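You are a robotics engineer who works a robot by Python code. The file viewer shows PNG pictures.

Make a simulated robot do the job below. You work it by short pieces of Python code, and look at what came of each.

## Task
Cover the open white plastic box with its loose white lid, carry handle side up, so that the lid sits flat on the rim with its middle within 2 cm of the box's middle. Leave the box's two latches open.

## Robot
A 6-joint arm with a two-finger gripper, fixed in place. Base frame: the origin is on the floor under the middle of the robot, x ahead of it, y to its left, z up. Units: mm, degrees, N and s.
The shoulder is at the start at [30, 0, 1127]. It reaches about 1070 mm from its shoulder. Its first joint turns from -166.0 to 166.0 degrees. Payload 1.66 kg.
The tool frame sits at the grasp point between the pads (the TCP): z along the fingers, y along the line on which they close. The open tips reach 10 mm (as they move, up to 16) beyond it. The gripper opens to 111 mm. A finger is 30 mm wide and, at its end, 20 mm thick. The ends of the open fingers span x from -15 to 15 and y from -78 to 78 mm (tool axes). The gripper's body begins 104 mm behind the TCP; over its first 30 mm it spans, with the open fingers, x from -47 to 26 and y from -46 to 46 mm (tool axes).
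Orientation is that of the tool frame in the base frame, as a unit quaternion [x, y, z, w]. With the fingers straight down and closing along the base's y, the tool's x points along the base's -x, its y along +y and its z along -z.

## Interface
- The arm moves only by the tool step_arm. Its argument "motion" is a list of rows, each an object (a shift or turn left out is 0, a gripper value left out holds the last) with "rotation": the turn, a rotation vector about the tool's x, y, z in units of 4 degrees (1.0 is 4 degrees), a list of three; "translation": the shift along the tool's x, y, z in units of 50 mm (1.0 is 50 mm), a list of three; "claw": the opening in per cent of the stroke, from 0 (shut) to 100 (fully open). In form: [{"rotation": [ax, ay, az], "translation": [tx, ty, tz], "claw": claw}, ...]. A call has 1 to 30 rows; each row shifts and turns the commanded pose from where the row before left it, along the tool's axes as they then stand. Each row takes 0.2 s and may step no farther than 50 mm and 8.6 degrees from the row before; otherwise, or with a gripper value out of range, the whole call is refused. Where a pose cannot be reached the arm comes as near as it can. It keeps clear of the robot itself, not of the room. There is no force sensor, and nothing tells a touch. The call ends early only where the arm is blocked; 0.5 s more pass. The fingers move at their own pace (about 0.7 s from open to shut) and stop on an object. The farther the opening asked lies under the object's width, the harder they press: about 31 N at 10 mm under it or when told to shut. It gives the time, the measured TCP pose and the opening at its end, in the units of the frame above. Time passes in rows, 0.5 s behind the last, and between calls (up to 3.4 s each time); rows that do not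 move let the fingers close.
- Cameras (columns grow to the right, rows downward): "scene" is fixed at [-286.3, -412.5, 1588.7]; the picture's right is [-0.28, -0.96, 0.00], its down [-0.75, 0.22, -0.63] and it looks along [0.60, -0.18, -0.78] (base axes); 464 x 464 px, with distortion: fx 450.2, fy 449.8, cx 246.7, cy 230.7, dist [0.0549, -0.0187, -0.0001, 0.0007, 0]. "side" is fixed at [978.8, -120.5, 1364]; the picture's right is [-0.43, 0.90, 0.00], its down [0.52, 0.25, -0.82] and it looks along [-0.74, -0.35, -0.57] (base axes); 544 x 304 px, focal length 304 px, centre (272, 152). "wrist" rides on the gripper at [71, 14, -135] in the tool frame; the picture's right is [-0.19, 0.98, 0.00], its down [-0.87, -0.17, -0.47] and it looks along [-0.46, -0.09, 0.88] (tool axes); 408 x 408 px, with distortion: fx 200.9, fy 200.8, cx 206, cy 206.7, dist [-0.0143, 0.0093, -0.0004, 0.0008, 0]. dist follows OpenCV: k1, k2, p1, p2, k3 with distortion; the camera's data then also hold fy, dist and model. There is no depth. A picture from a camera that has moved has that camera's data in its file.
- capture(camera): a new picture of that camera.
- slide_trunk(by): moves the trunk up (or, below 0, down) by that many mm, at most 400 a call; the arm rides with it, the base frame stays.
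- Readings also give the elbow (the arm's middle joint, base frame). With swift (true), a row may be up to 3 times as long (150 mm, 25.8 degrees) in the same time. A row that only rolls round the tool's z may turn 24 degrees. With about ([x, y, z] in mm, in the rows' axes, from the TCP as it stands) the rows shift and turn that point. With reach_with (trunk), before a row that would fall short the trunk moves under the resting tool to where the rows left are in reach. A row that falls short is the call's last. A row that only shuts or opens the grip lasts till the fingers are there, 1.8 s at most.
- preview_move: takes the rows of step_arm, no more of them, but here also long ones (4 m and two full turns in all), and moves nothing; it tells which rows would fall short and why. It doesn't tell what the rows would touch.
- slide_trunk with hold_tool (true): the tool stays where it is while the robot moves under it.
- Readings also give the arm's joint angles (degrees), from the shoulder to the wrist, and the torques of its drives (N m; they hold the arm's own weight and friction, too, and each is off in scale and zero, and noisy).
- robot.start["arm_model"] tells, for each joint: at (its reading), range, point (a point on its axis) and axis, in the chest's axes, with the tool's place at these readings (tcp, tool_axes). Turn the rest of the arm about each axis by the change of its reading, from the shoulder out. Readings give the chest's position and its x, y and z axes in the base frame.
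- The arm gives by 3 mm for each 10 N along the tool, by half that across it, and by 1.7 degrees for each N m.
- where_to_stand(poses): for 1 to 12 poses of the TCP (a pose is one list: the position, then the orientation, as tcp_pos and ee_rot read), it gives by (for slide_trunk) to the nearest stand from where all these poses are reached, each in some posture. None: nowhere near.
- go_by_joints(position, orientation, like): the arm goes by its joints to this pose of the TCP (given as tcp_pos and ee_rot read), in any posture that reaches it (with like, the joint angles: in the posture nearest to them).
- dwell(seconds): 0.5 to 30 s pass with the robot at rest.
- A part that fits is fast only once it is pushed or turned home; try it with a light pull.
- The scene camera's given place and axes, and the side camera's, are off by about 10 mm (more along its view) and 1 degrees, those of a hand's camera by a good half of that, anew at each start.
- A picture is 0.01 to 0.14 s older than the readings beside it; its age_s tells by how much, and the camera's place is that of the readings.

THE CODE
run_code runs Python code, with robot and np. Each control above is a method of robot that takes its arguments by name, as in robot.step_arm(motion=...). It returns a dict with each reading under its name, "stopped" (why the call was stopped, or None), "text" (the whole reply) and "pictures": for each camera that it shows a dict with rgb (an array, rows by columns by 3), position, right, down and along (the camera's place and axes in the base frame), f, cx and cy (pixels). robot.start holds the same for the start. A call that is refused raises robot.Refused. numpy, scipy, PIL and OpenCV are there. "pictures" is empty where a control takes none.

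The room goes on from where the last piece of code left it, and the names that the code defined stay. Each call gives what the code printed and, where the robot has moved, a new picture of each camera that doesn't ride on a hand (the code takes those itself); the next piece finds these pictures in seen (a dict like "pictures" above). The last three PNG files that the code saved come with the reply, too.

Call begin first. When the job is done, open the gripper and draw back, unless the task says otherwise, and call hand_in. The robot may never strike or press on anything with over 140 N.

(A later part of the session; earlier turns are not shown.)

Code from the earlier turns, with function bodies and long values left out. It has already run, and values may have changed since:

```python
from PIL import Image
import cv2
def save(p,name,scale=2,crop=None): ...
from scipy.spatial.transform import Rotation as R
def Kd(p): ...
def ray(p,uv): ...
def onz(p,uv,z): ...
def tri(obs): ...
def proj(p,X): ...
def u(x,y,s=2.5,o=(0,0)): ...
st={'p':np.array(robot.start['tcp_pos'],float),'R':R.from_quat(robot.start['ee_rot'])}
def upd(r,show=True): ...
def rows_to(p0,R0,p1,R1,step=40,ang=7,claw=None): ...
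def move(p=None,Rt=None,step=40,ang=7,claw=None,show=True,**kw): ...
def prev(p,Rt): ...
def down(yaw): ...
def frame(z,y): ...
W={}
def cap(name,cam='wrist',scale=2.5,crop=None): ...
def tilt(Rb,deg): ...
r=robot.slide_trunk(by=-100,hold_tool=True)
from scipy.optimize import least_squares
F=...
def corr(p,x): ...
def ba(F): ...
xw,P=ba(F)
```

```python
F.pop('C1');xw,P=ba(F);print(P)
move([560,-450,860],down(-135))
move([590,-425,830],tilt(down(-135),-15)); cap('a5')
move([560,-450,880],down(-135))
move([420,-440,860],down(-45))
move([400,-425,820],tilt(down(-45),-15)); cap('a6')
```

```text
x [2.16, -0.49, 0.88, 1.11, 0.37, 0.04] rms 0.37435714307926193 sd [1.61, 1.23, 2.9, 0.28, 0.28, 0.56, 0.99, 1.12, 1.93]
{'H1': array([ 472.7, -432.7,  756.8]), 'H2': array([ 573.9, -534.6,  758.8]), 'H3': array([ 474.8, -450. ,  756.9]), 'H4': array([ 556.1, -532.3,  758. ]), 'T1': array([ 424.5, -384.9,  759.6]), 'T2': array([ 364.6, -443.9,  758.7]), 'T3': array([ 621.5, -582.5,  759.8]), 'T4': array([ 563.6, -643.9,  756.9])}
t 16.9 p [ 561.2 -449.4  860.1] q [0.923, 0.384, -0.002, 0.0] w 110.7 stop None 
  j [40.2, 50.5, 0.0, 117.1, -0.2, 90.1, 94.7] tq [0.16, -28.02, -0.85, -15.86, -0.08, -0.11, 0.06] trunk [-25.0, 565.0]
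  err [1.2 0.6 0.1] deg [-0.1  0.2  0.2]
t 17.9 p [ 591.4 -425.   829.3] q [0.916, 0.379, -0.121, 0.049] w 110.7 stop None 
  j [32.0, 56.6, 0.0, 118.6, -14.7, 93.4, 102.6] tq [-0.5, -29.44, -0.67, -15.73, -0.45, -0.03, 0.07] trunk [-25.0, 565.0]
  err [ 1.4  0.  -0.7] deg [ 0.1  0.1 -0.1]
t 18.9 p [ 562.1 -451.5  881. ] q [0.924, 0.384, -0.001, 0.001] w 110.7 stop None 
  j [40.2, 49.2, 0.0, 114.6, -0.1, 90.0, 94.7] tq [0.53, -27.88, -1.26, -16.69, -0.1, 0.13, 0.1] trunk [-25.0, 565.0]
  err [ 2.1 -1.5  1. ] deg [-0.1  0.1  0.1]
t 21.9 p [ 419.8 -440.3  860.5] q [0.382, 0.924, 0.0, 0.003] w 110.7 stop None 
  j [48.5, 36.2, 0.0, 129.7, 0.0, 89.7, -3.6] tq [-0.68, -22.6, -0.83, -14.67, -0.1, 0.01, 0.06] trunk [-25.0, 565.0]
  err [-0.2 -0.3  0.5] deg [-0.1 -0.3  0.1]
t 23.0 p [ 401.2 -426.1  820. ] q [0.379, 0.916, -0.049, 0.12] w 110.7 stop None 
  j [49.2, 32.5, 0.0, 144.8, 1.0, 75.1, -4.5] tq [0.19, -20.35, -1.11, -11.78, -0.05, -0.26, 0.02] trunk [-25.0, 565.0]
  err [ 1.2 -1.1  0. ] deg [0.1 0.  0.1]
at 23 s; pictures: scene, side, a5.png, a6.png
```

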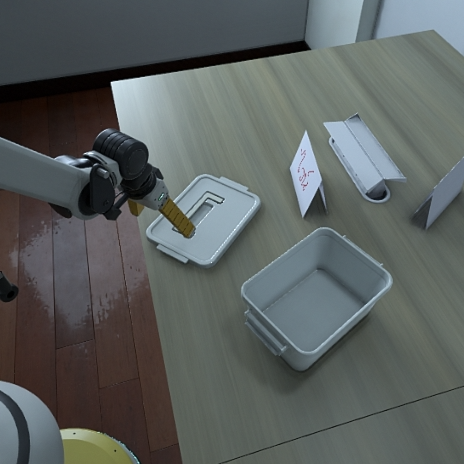

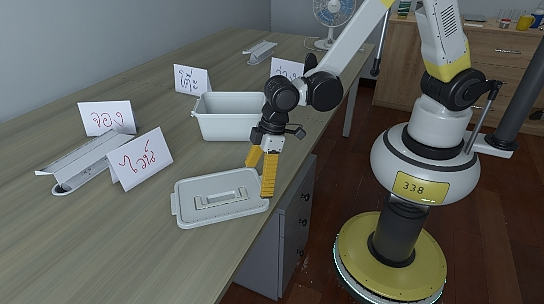

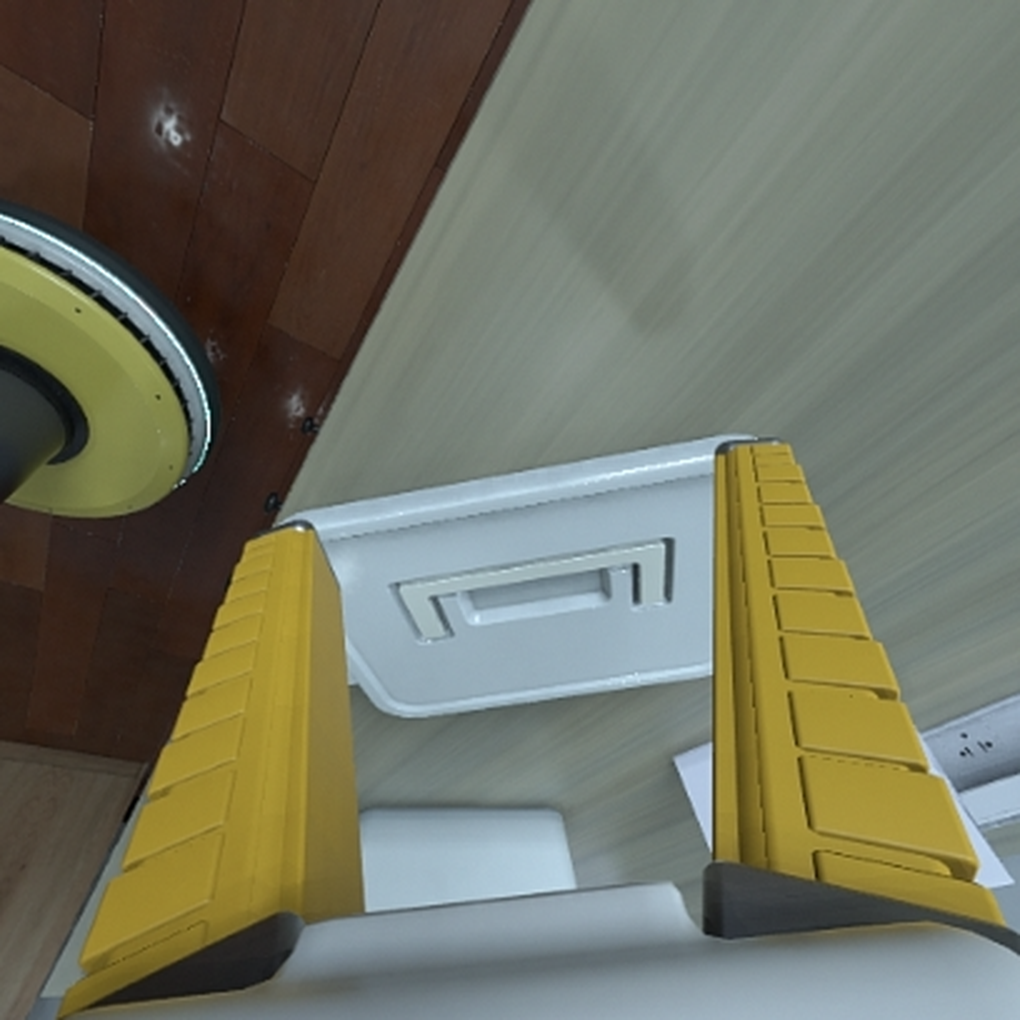

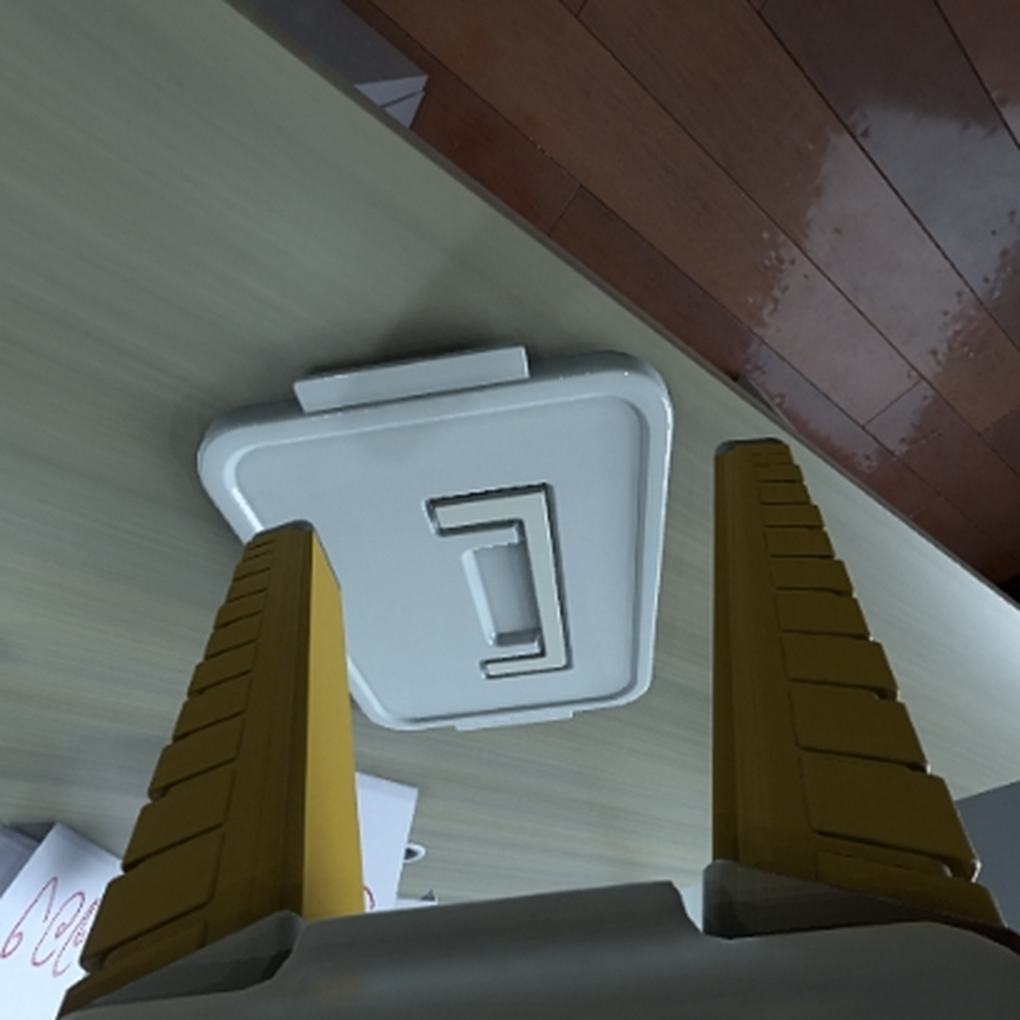

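```python
for n in ['a5','a6']:
    print(n,{k:((proj(corr(W[n],xw),v)[0]+.5)*2.5).round().tolist() for k,v in P.items()})
for n,obs in [('a5',{'H1':(398,587),'H2':(664,542)}),('a6',{'H1':(542,491),'H2':(566,665),'T1':(523,347),'T2':(294,383),'T3':(572,715),'T4':(457,729)})]:
    for k,uv in obs.items():
        q=onz(corr(W[n],xw),u(*uv),P[k][2]);print(n,k,q,q-P[k])
r=robot.dwell(seconds=2);upd(r)
c1=cap('s1','scene');c2=cap('s2','side')
cap('a7')
```

```text
a5 {'H1': [398.0, 583.0], 'H2': [663.0, 543.0], 'H3': [428.0, 592.0], 'H4': [636.0, 560.0], 'T1': [280.0, 607.0], 'T2': [342.0, 682.0], 'T3': [796.0, 522.0], 'T4': [773.0, 615.0]}
a6 {'H1': [622.0, 508.0], 'H2': [631.0, 672.0], 'H3': [602.0, 533.0], 'H4': [613.0, 662.0], 'T1': [616.0, 380.0], 'T2': [401.0, 419.0], 'T3': [633.0, 721.0], 'T4': [522.0, 734.0]}
a5 H1 [ 469.5 -434.7  756.8] [-3.2 -2.   0. ]
a5 H2 [ 574.4 -535.3  758.8] [ 0.5 -0.7  0. ]
a6 H1 [ 434.7 -444.7  756.8] [-38. -12.   0.]
a6 H2 [ 531.6 -549.2  758.8] [-42.3 -14.7   0. ]
a6 T1 [ 388.  -393.9  759.6] [-36.6  -9.    0. ]
a6 T2 [ 325.6 -451.7  758.7] [-39.   -7.8   0. ]
a6 T3 [ 575.7 -597.7  759.8] [-45.8 -15.3   0. ]
a6 T4 [ 516.8 -661.2  756.9] [-46.8 -17.3   0. ]
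t 25.2 p [ 400.7 -425.9  820. ] q [0.379, 0.916, -0.049, 0.119] w 110.7 stop None 
  j [49.3, 32.5, 0.0, 144.8, 1.0, 75.3, -4.5] tq [-0.1, -19.97, -0.56, -11.63, -0.12, -0.36, 0.09] trunk [-25.0, 565.0]
at 25 s; pictures: scene, side, s1.png, s2.png, a7.png
```

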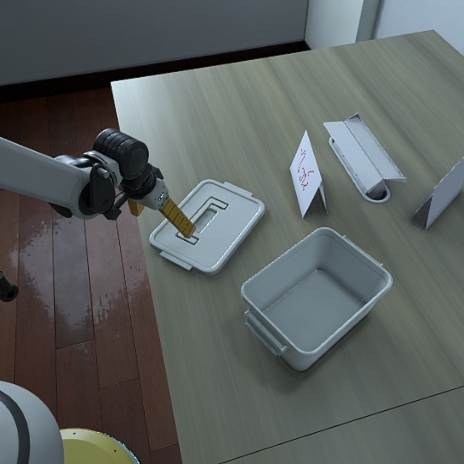

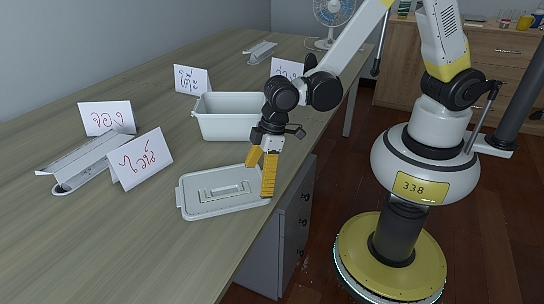

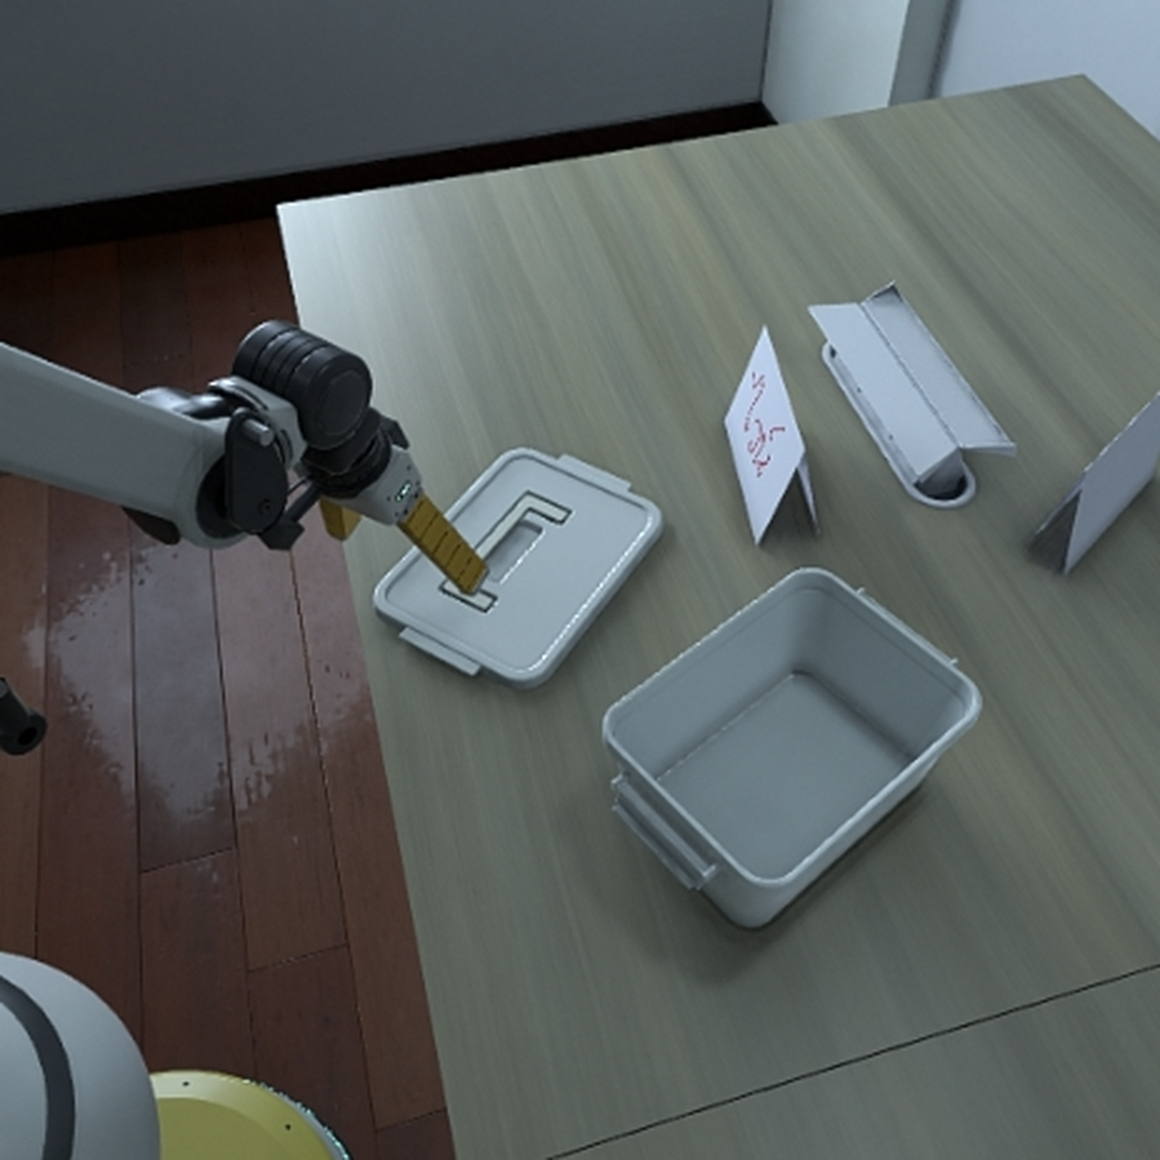

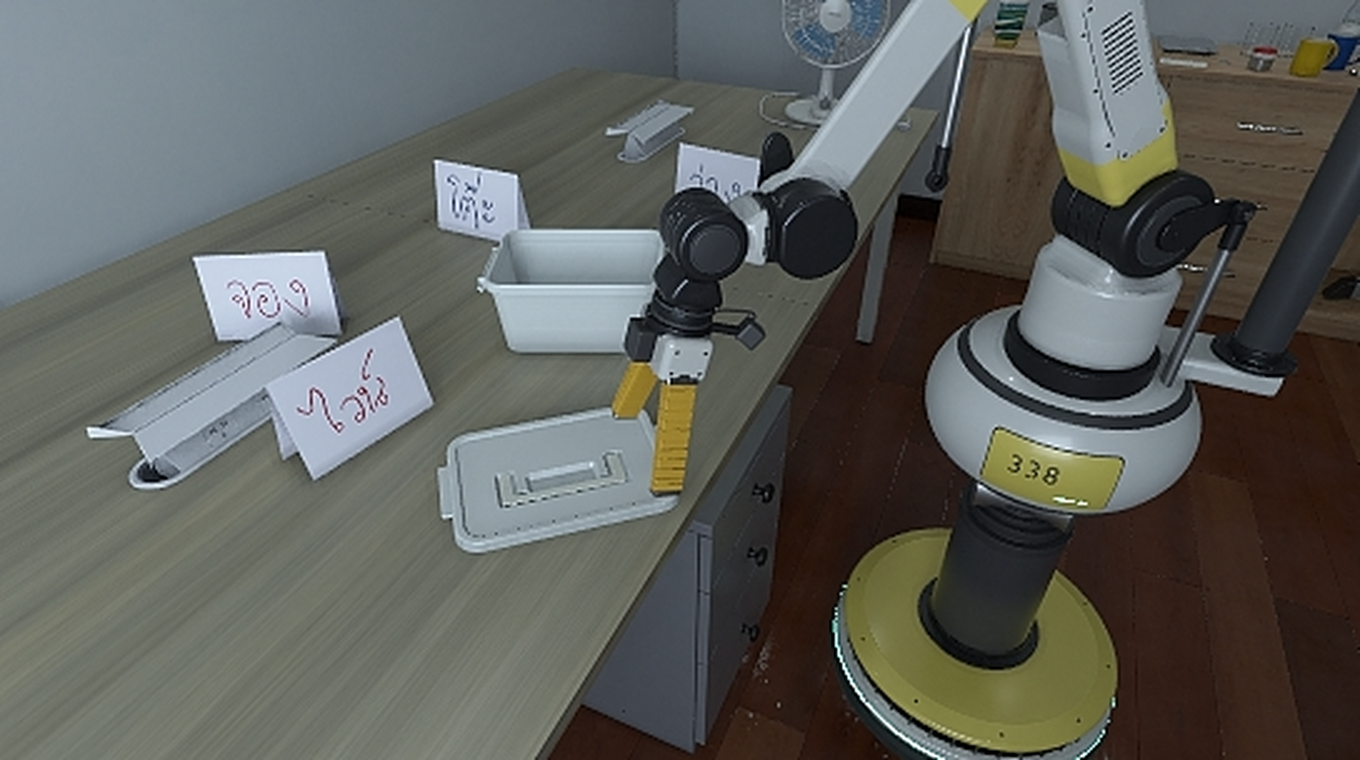

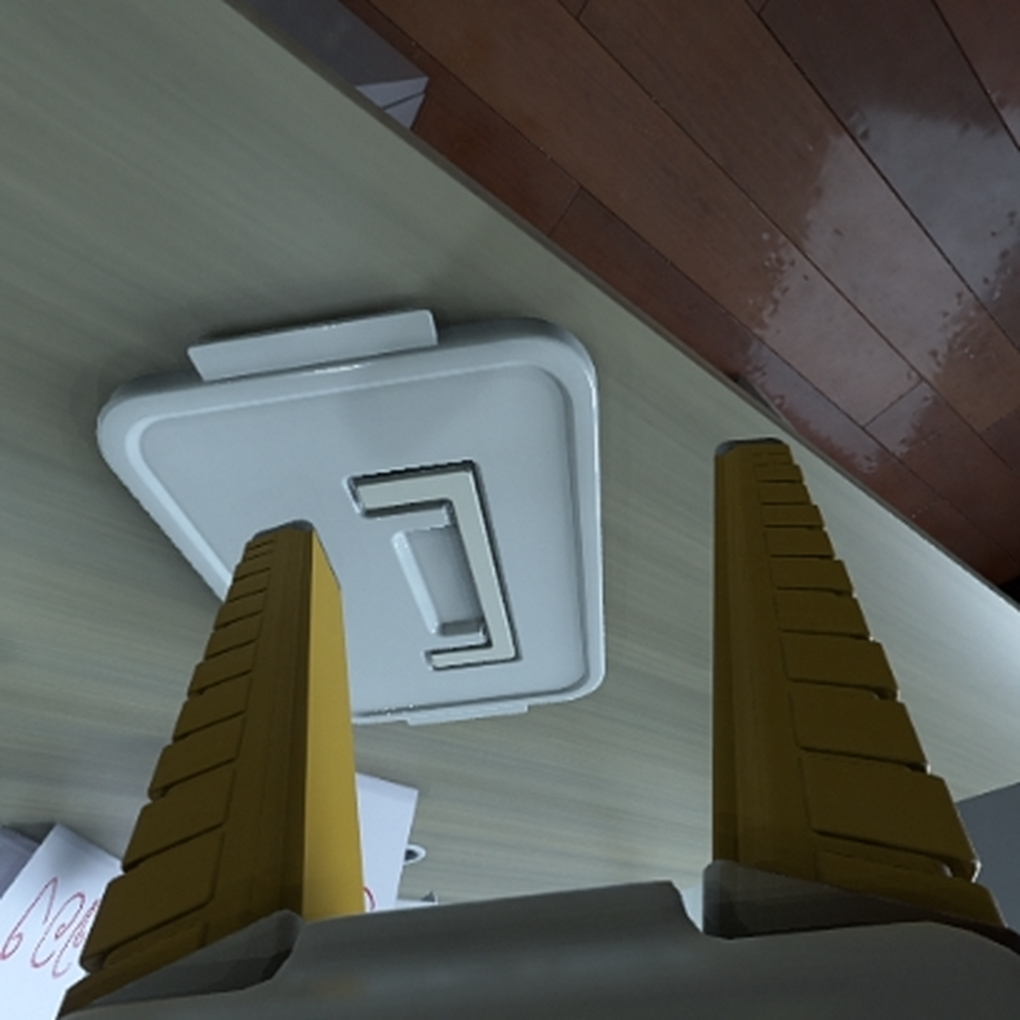

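```python
def sheet(ims,name,cols=3):
    h,w=ims[0].shape[:2];rows=-(-len(ims)//cols);o=np.zeros((h*rows,w*cols,3),np.uint8)
    for i,m in enumerate(ims): o[i//cols*h:(i//cols+1)*h,i%cols*w:(i%cols+1)*w]=m
    Image.fromarray(o).save(name)
move([420,-460,900],down(-45))
ims=[]
for i in range(4):
    p=robot.capture(camera='wrist');W['t%d'%i]=dict(p['pictures']['wrist'],R=st['R']);ims.append(p['pictures']['wrist']['rgb']);print(p['taken'])
    if i<3: upd(robot.dwell(seconds=0.7),False)
sheet(ims,'tr.png',2)
for i in range(3): print(np.mean(np.abs(ims[i+1].astype(int)-ims[i]).max(2)>25))
```

```text
t 26.3 p [ 420.9 -459.5  901.7] q [0.384, 0.923, -0.002, 0.002] w 110.7 stop None 
  j [49.6, 34.4, 0.0, 122.9, -0.1, 89.8, -4.4] tq [-0.63, -22.5, -0.7, -15.46, -0.13, 0.11, 0.09] trunk [-25.0, 565.0]
  err [0.9 0.5 1.7] deg [-0.3 -0.1 -0.2]




0.00148380430603614
0.00016219723183391003
1.2014609765474818e-05
at 28 s; pictures: scene, side, tr.png
```

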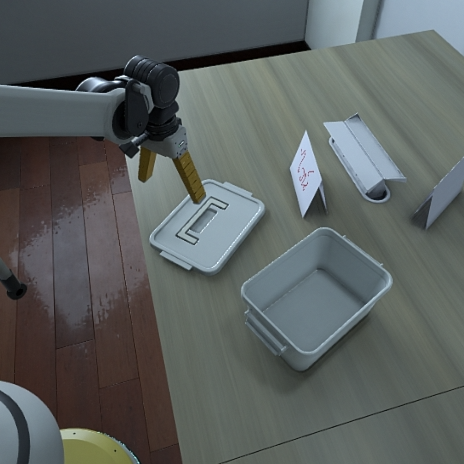

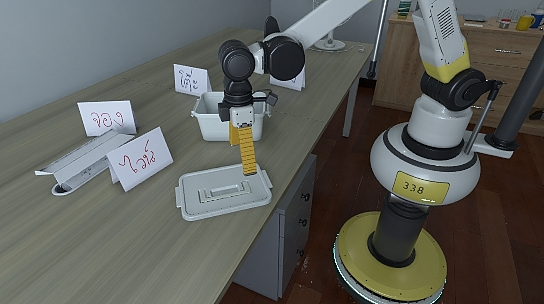

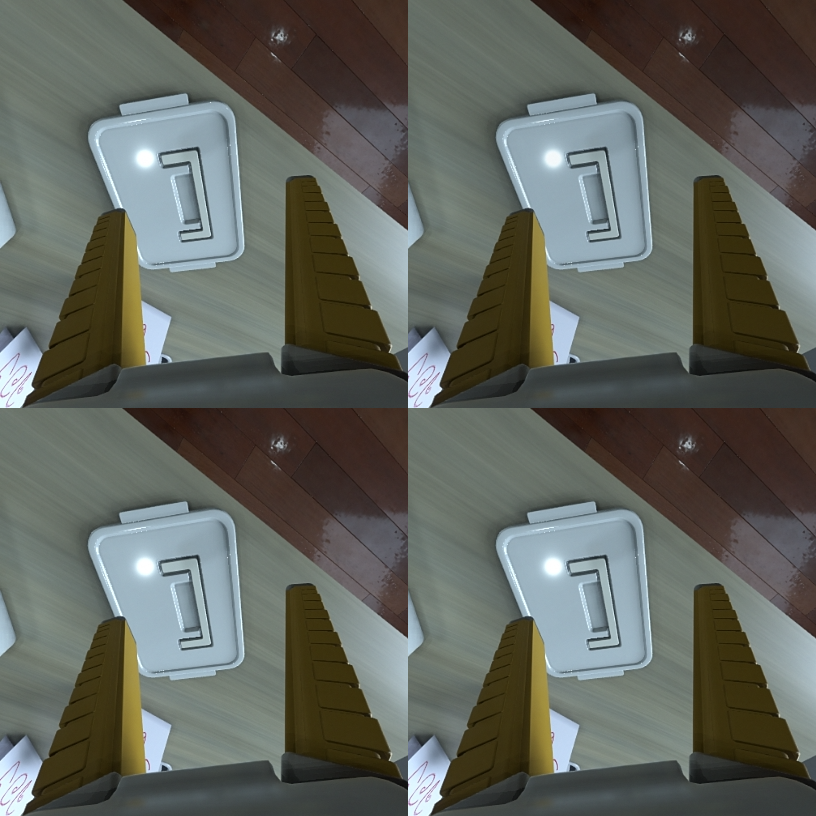

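```python
cap('b1')
move([440,-540,815],tilt(down(-47),10)); cap('b2')
move([470,-490,830],down(-137)); 
move([475,-485,810],tilt(down(-137),-5));cap('b3')
```

```text
t 29.4 p [ 441.4 -540.9  814.4] q [0.398, 0.913, 0.037, -0.083] w 110.7 stop None 
  j [52.4, 58.7, 0.0, 118.2, -0.9, 100.4, -5.3] tq [-0.31, -29.06, -1.05, -15.17, -0.22, 0.2, 0.09] trunk [-25.0, 565.0]
  err [ 1.4 -0.9 -0.6] deg [ 0.4  0.2 -0.1]
t 32.4 p [ 471.7 -489.6  828.3] q [0.931, 0.366, -0.002, -0.001] w 110.7 stop None 
  j [47.8, 48.1, 0.0, 125.4, -0.2, 90.1, 89.3] tq [0.22, -26.67, -0.97, -15.16, -0.02, 0.08, 0.02] trunk [-25.0, 565.0]
  err [ 1.7  0.4 -1.7] deg [ 0.   0.3 -0.1]
t 33.1 p [ 475.9 -485.   811. ] q [0.93, 0.366, -0.04, 0.018] w 110.7 stop None 
  j [45.5, 49.6, 0.0, 127.9, -5.0, 89.9, 91.7] tq [0.18, -26.97, -0.76, -14.51, -0.23, 0.04, 0.04] trunk [-25.0, 565.0]
  err [0.9 0.  1. ] deg [-0.2 -0.1 -0. ]
at 33 s; pictures: scene, side, b1.png, b2.png, b3.png
```

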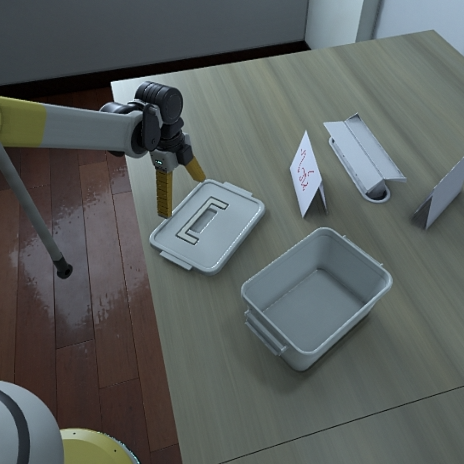

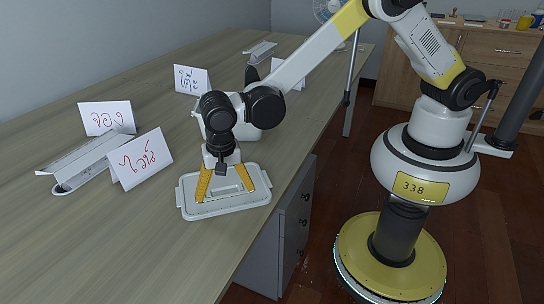

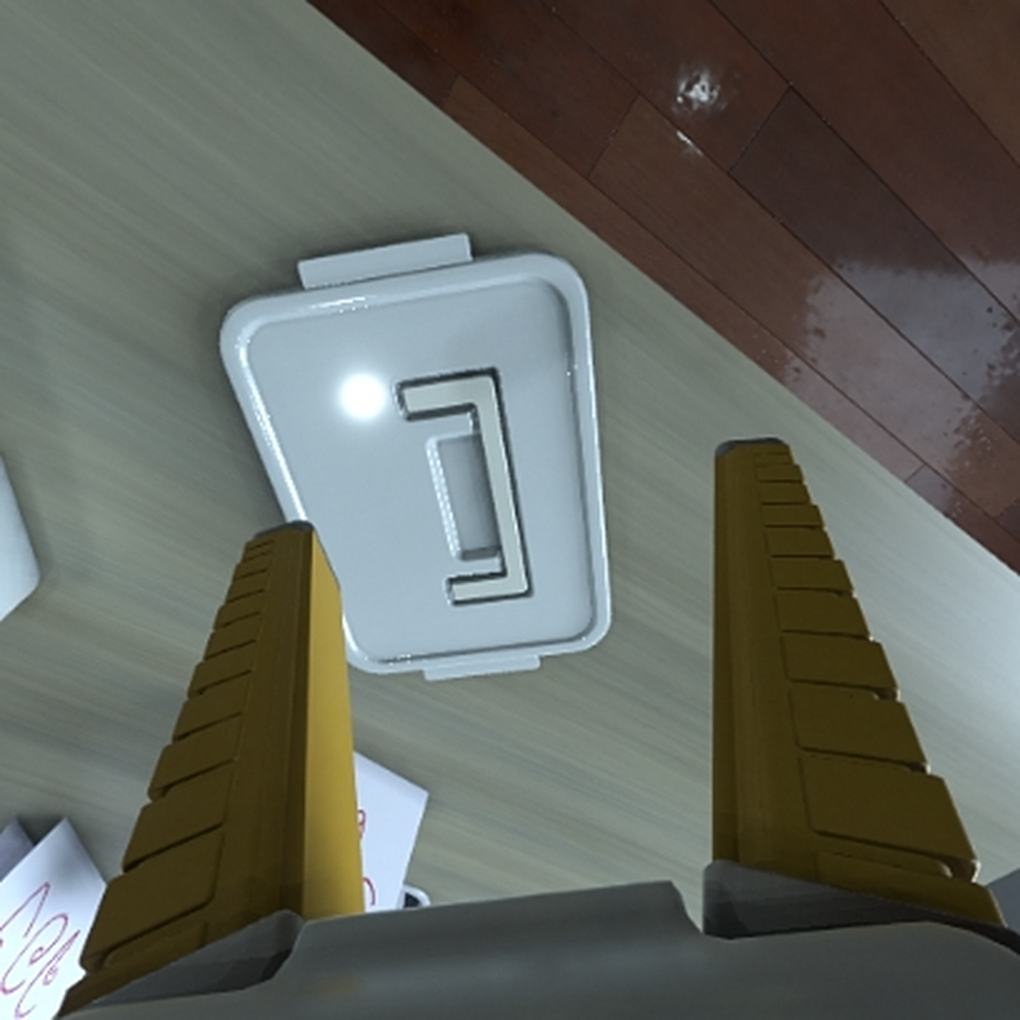

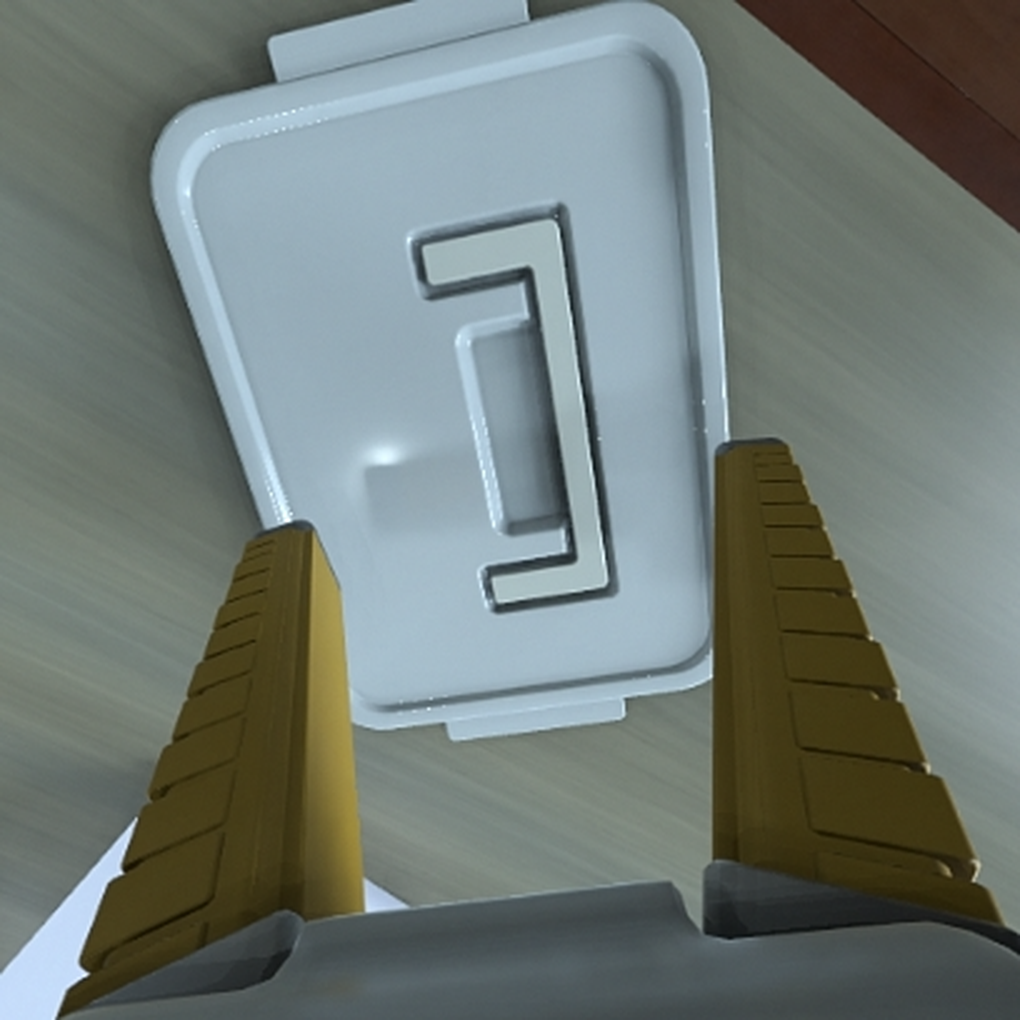

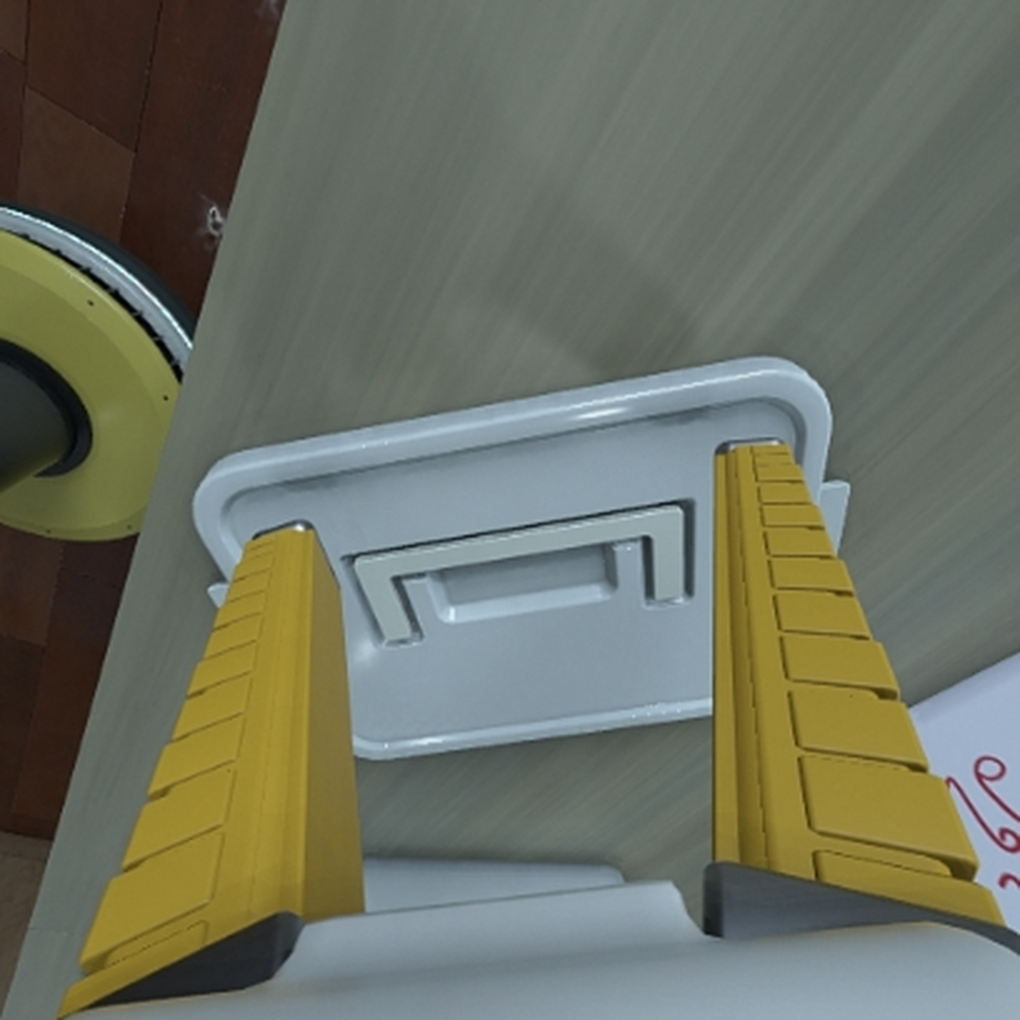

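```python
F.update({'h1':{'b1':(491,376),'b2':(555,220),'b3':(356,560),'a7':(469,470)},
'h2':{'b1':(526,592),'b2':(608,585),'b3':(683,507),'a7':(514,657)},
'h3':{'b1':(477,404),'b2':(533,265),'b3':(391,576),'a7':(452,499)},
'h4':{'b1':(507,574),'b2':(577,560),'b3':(652,533),'a7':(493,645)},
'h5':{'b1':(403,390),'b2':(423,246),'b3':(386,640),'a7':(357,485)},
'h6':{'b1':(455,601),'b2':(497,604),'b3':(684,596),'a7':(435,668)},
't1':{'b1':(466,234),'b3':(208,588),'a7':(430,311)},
't2':{'b1':(298,263),'b2':(268,37),'a7':(189,349)},
't3':{'b1':(540,667),'b2':(624,718),'b3':(849,484),'a7':(527,711)},
't4':{'b1':(427,680),'b2':(451,741),'a7':(411,724)}})
xw,P=ba(F);print(P)
def lidframe():
    ex=(P['h2']-P['h1'])+(P['t3']-P['t1'])+(P['t4']-P['t2']);ex[2]=0;ex/=np.linalg.norm(ex)
    c=np.mean([P[k] for k in('t1','t2','t3','t4')],0);return c,ex,np.cross([0,0,1],ex)
Lc,Lx,Ly=lidframe();print(Lc,np.degrees(np.arctan2(Lx[1],Lx[0])))
for k in P:
    if k.islower(): print(k,(P[k]-Lc)@Lx,(P[k]-Lc)@Ly)
def ortho(p,c,ex,ey,z,hx=160,hy=110,s=4,grid=10):
    xs=np.arange(-hx*s,hx*s)/s;ys=-np.arange(-hy*s,hy*s)/s;X,Y=np.meshgrid(xs,ys)
    Q=np.array([c[0],c[1],z])+X.reshape(-1,1)*ex+Y.reshape(-1,1)*ey
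    K,d=Kd(p);Xc=(Q-p['position'])@np.array([p['right'],p['down'],p['along']]).T
    a=Xc[:,0]/Xc[:,2];b=Xc[:,1]/Xc[:,2];r2=a*a+b*b;k=1+d[0]*r2+d[1]*r2*r2
    U=K[0,0]*(a*k+2*d[2]*a*b+d[3]*(r2+2*a*a))+K[0,2];V=K[1,1]*(b*k+d[2]*(r2+2*b*b)+2*d[3]*a*b)+K[1,2]
    im=cv2.remap(p['rgb'],U.reshape(X.shape).astype('f4'),V.reshape(X.shape).astype('f4'),cv2.INTER_CUBIC)
    for x in range(-(hx//grid)*grid,hx,grid):
        for y in range(-(hy//grid)*grid,hy,grid):
            cv2.circle(im,(int((x+hx)*s),int((hy-y)*s)),2 if x%50==0 and y%50==0 else 1,(255,0,0) if x and y else (0,255,0),-1)
    return im
for n in('b2','b3','b1'): Image.fromarray(ortho(corr(W[n],xw),Lc,Lx,Ly,P['h1'][2])).save('o'+n+'.png')
```

```text
x [2.73, -0.86, 1.79, 0.87, 0.5, -0.31] rms 0.39290059120218357 sd [0.8, 0.62, 2.04, 0.14, 0.14, 0.23, 0.58, 0.75, 1.8]
{'H1': array([ 472.2, -433.5,  757.6]), 'H2': array([ 573.4, -534. ,  760.3]), 'H3': array([ 474.4, -450.7,  757.8]), 'H4': array([ 555.7, -531.9,  759.4]), 'T1': array([ 424. , -386.3,  760.2]), 'T2': array([ 364.8, -445.3,  758.9]), 'T3': array([ 620.6, -581. ,  761.9]), 'T4': array([ 563.5, -642.1,  759.7]), 'h1': array([ 399.6, -450.6,  759.3]), 'h2': array([ 495.9, -554.3,  760.7]), 'h3': array([ 401.1, -467. ,  761.2]), 'h4': array([ 478.7, -552.2,  759.3]), 'h5': array([ 364. , -482.5,  760.8]), 'h6': array([ 460.4, -587.2,  761.8]), 't1': array([ 353.8, -400.5,  762.7]), 't2': array([ 292.6, -457.1,  761.6]), 't3': array([ 540.6, -603.5,  762.4]), 't4': array([ 479.5, -658.4,  763.6])}
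[ 416.6 -529.9  762.6] -47.22845237454222
h1 -69.77075416586362 41.366194281375115
h2 71.79245311417793 41.61097512033656
h3 -56.70589826500723 31.29310603311853
h4 58.555124140041706 30.441265222998116
h5 -70.50134721388069 -6.4377677076835775
h6 71.84764323499566 -6.823683740253952
t1 -137.63902277785982 41.74216006944036
t2 -137.64421562639848 -41.6197696499597
t3 138.1821435338484 41.00872112444991
t4 137.10109487041012 -41.13111154393069
at 33 s; pictures: ob2.png, ob3.png, ob1.png
```

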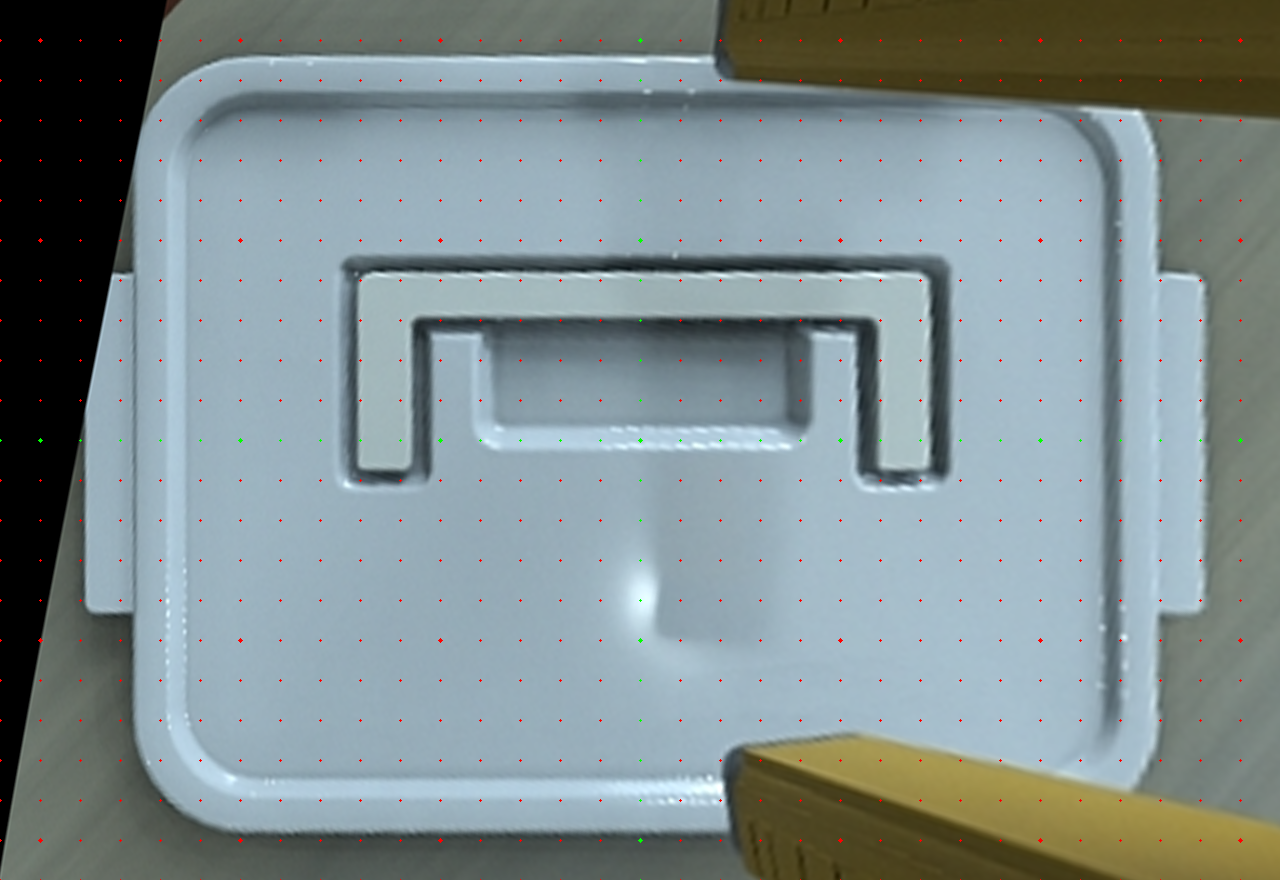

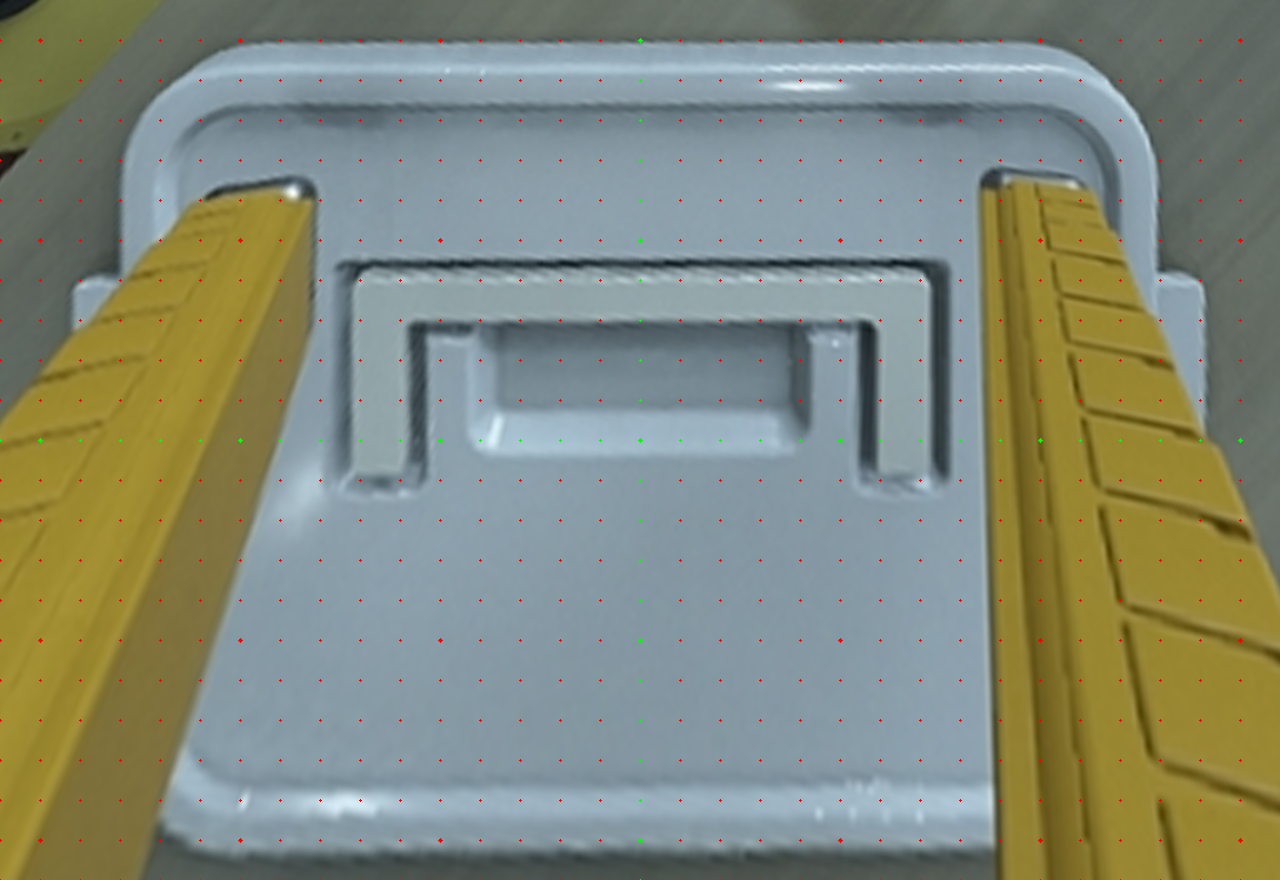

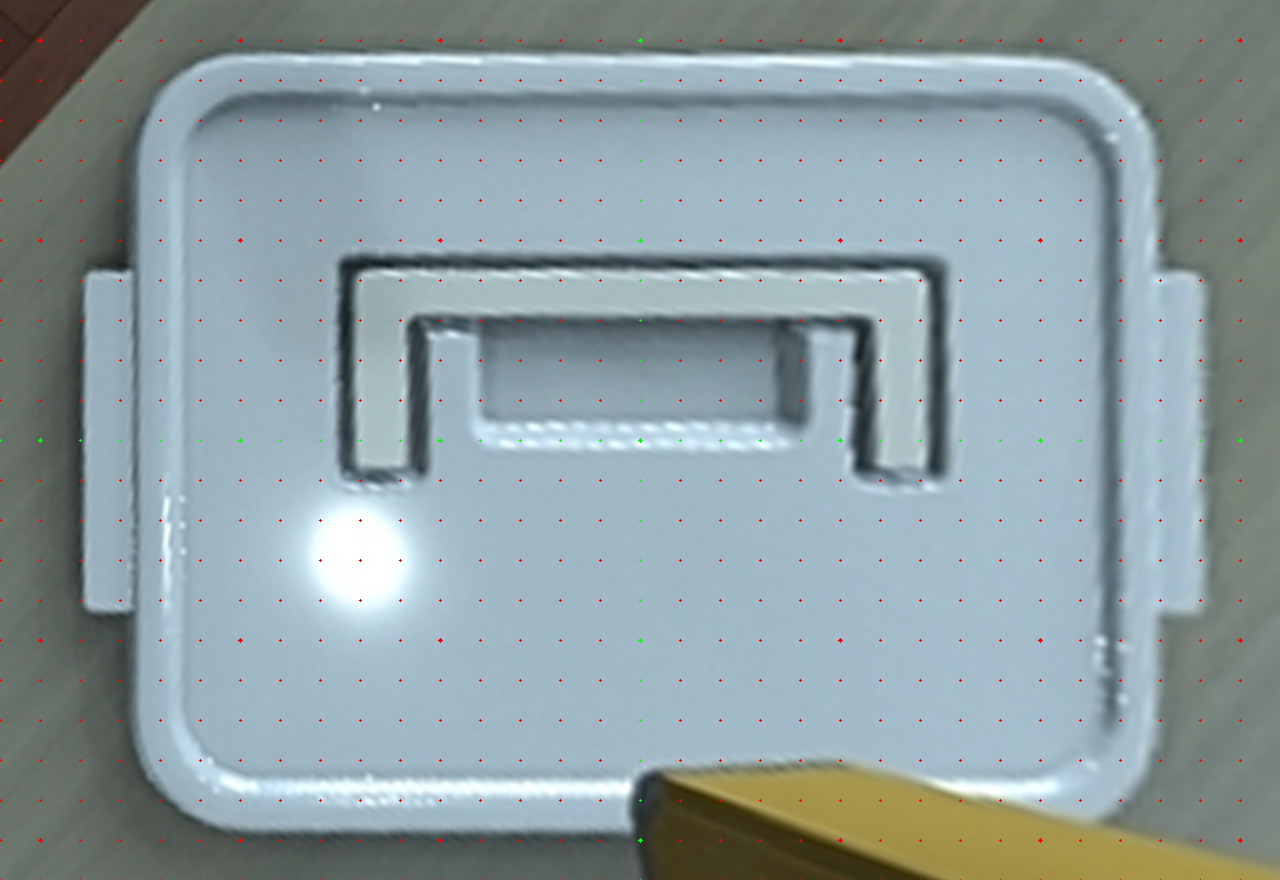

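```python
move([440,-500,980],down(-100))
move([120,-660,990],down(-65)); cap('c1')
move([150,-740,985],tilt(down(-65),25)); cap('c2')
move([190,-640,985],down(-155)); cap('c3')
```

```text
t 34.8 p [ 441.6 -499.9  981.7] q [0.766, 0.642, 0.0, -0.001] w 110.7 stop None 
  j [50.6, 35.4, 0.0, 107.3, 0.0, 90.0, 49.5] tq [-0.9, -24.21, -0.91, -16.69, -0.21, -0.08, 0.08] trunk [-25.0, 565.0]
  err [1.6 0.1 1.7] deg [ 0.1  0.1 -0.1]
t 37.0 p [ 120.3 -659.   990.6] q [0.539, 0.842, 0.001, 0.002] w 110.7 stop None 
  j [82.2, 37.8, 0.0, 104.1, 0.2, 89.9, -17.0] tq [-0.35, -25.49, -0.88, -16.83, -0.18, -0.07, 0.07] trunk [-25.0, 565.0]
  err [0.3 1.  0.6] deg [-0.  -0.3 -0.3]
t 38.8 p [ 139.9 -713.2  989.5] q [0.534, 0.833, 0.077, -0.121] w 110.7 stop None 
  j [79.8, 67.5, 0.0, 83.9, -4.4, 106.0, -15.1] tq [0.05, -32.26, -0.89, -16.09, -0.19, 0.28, 0.06] trunk [-25.0, 565.0]
  err [-10.1  26.8   4.5] deg [-7.7 -3.5 -0.3]
t 42.8 p [ 182.3 -615.1  976.4] q [0.974, 0.215, 0.015, 0.069] w 110.7 stop None 
  j [76.7, 29.4, 0.0, 114.5, 1.6, 81.9, 78.4] tq [-0.02, -22.1, -0.78, -16.75, -0.02, -0.17, 0.04] trunk [-39.0, 551.0]
  err [-7.7 24.9 -8.6] deg [-7.4 -3.4 -0.1]
at 43 s; pictures: scene, side, c1.png, c2.png, c3.png
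```

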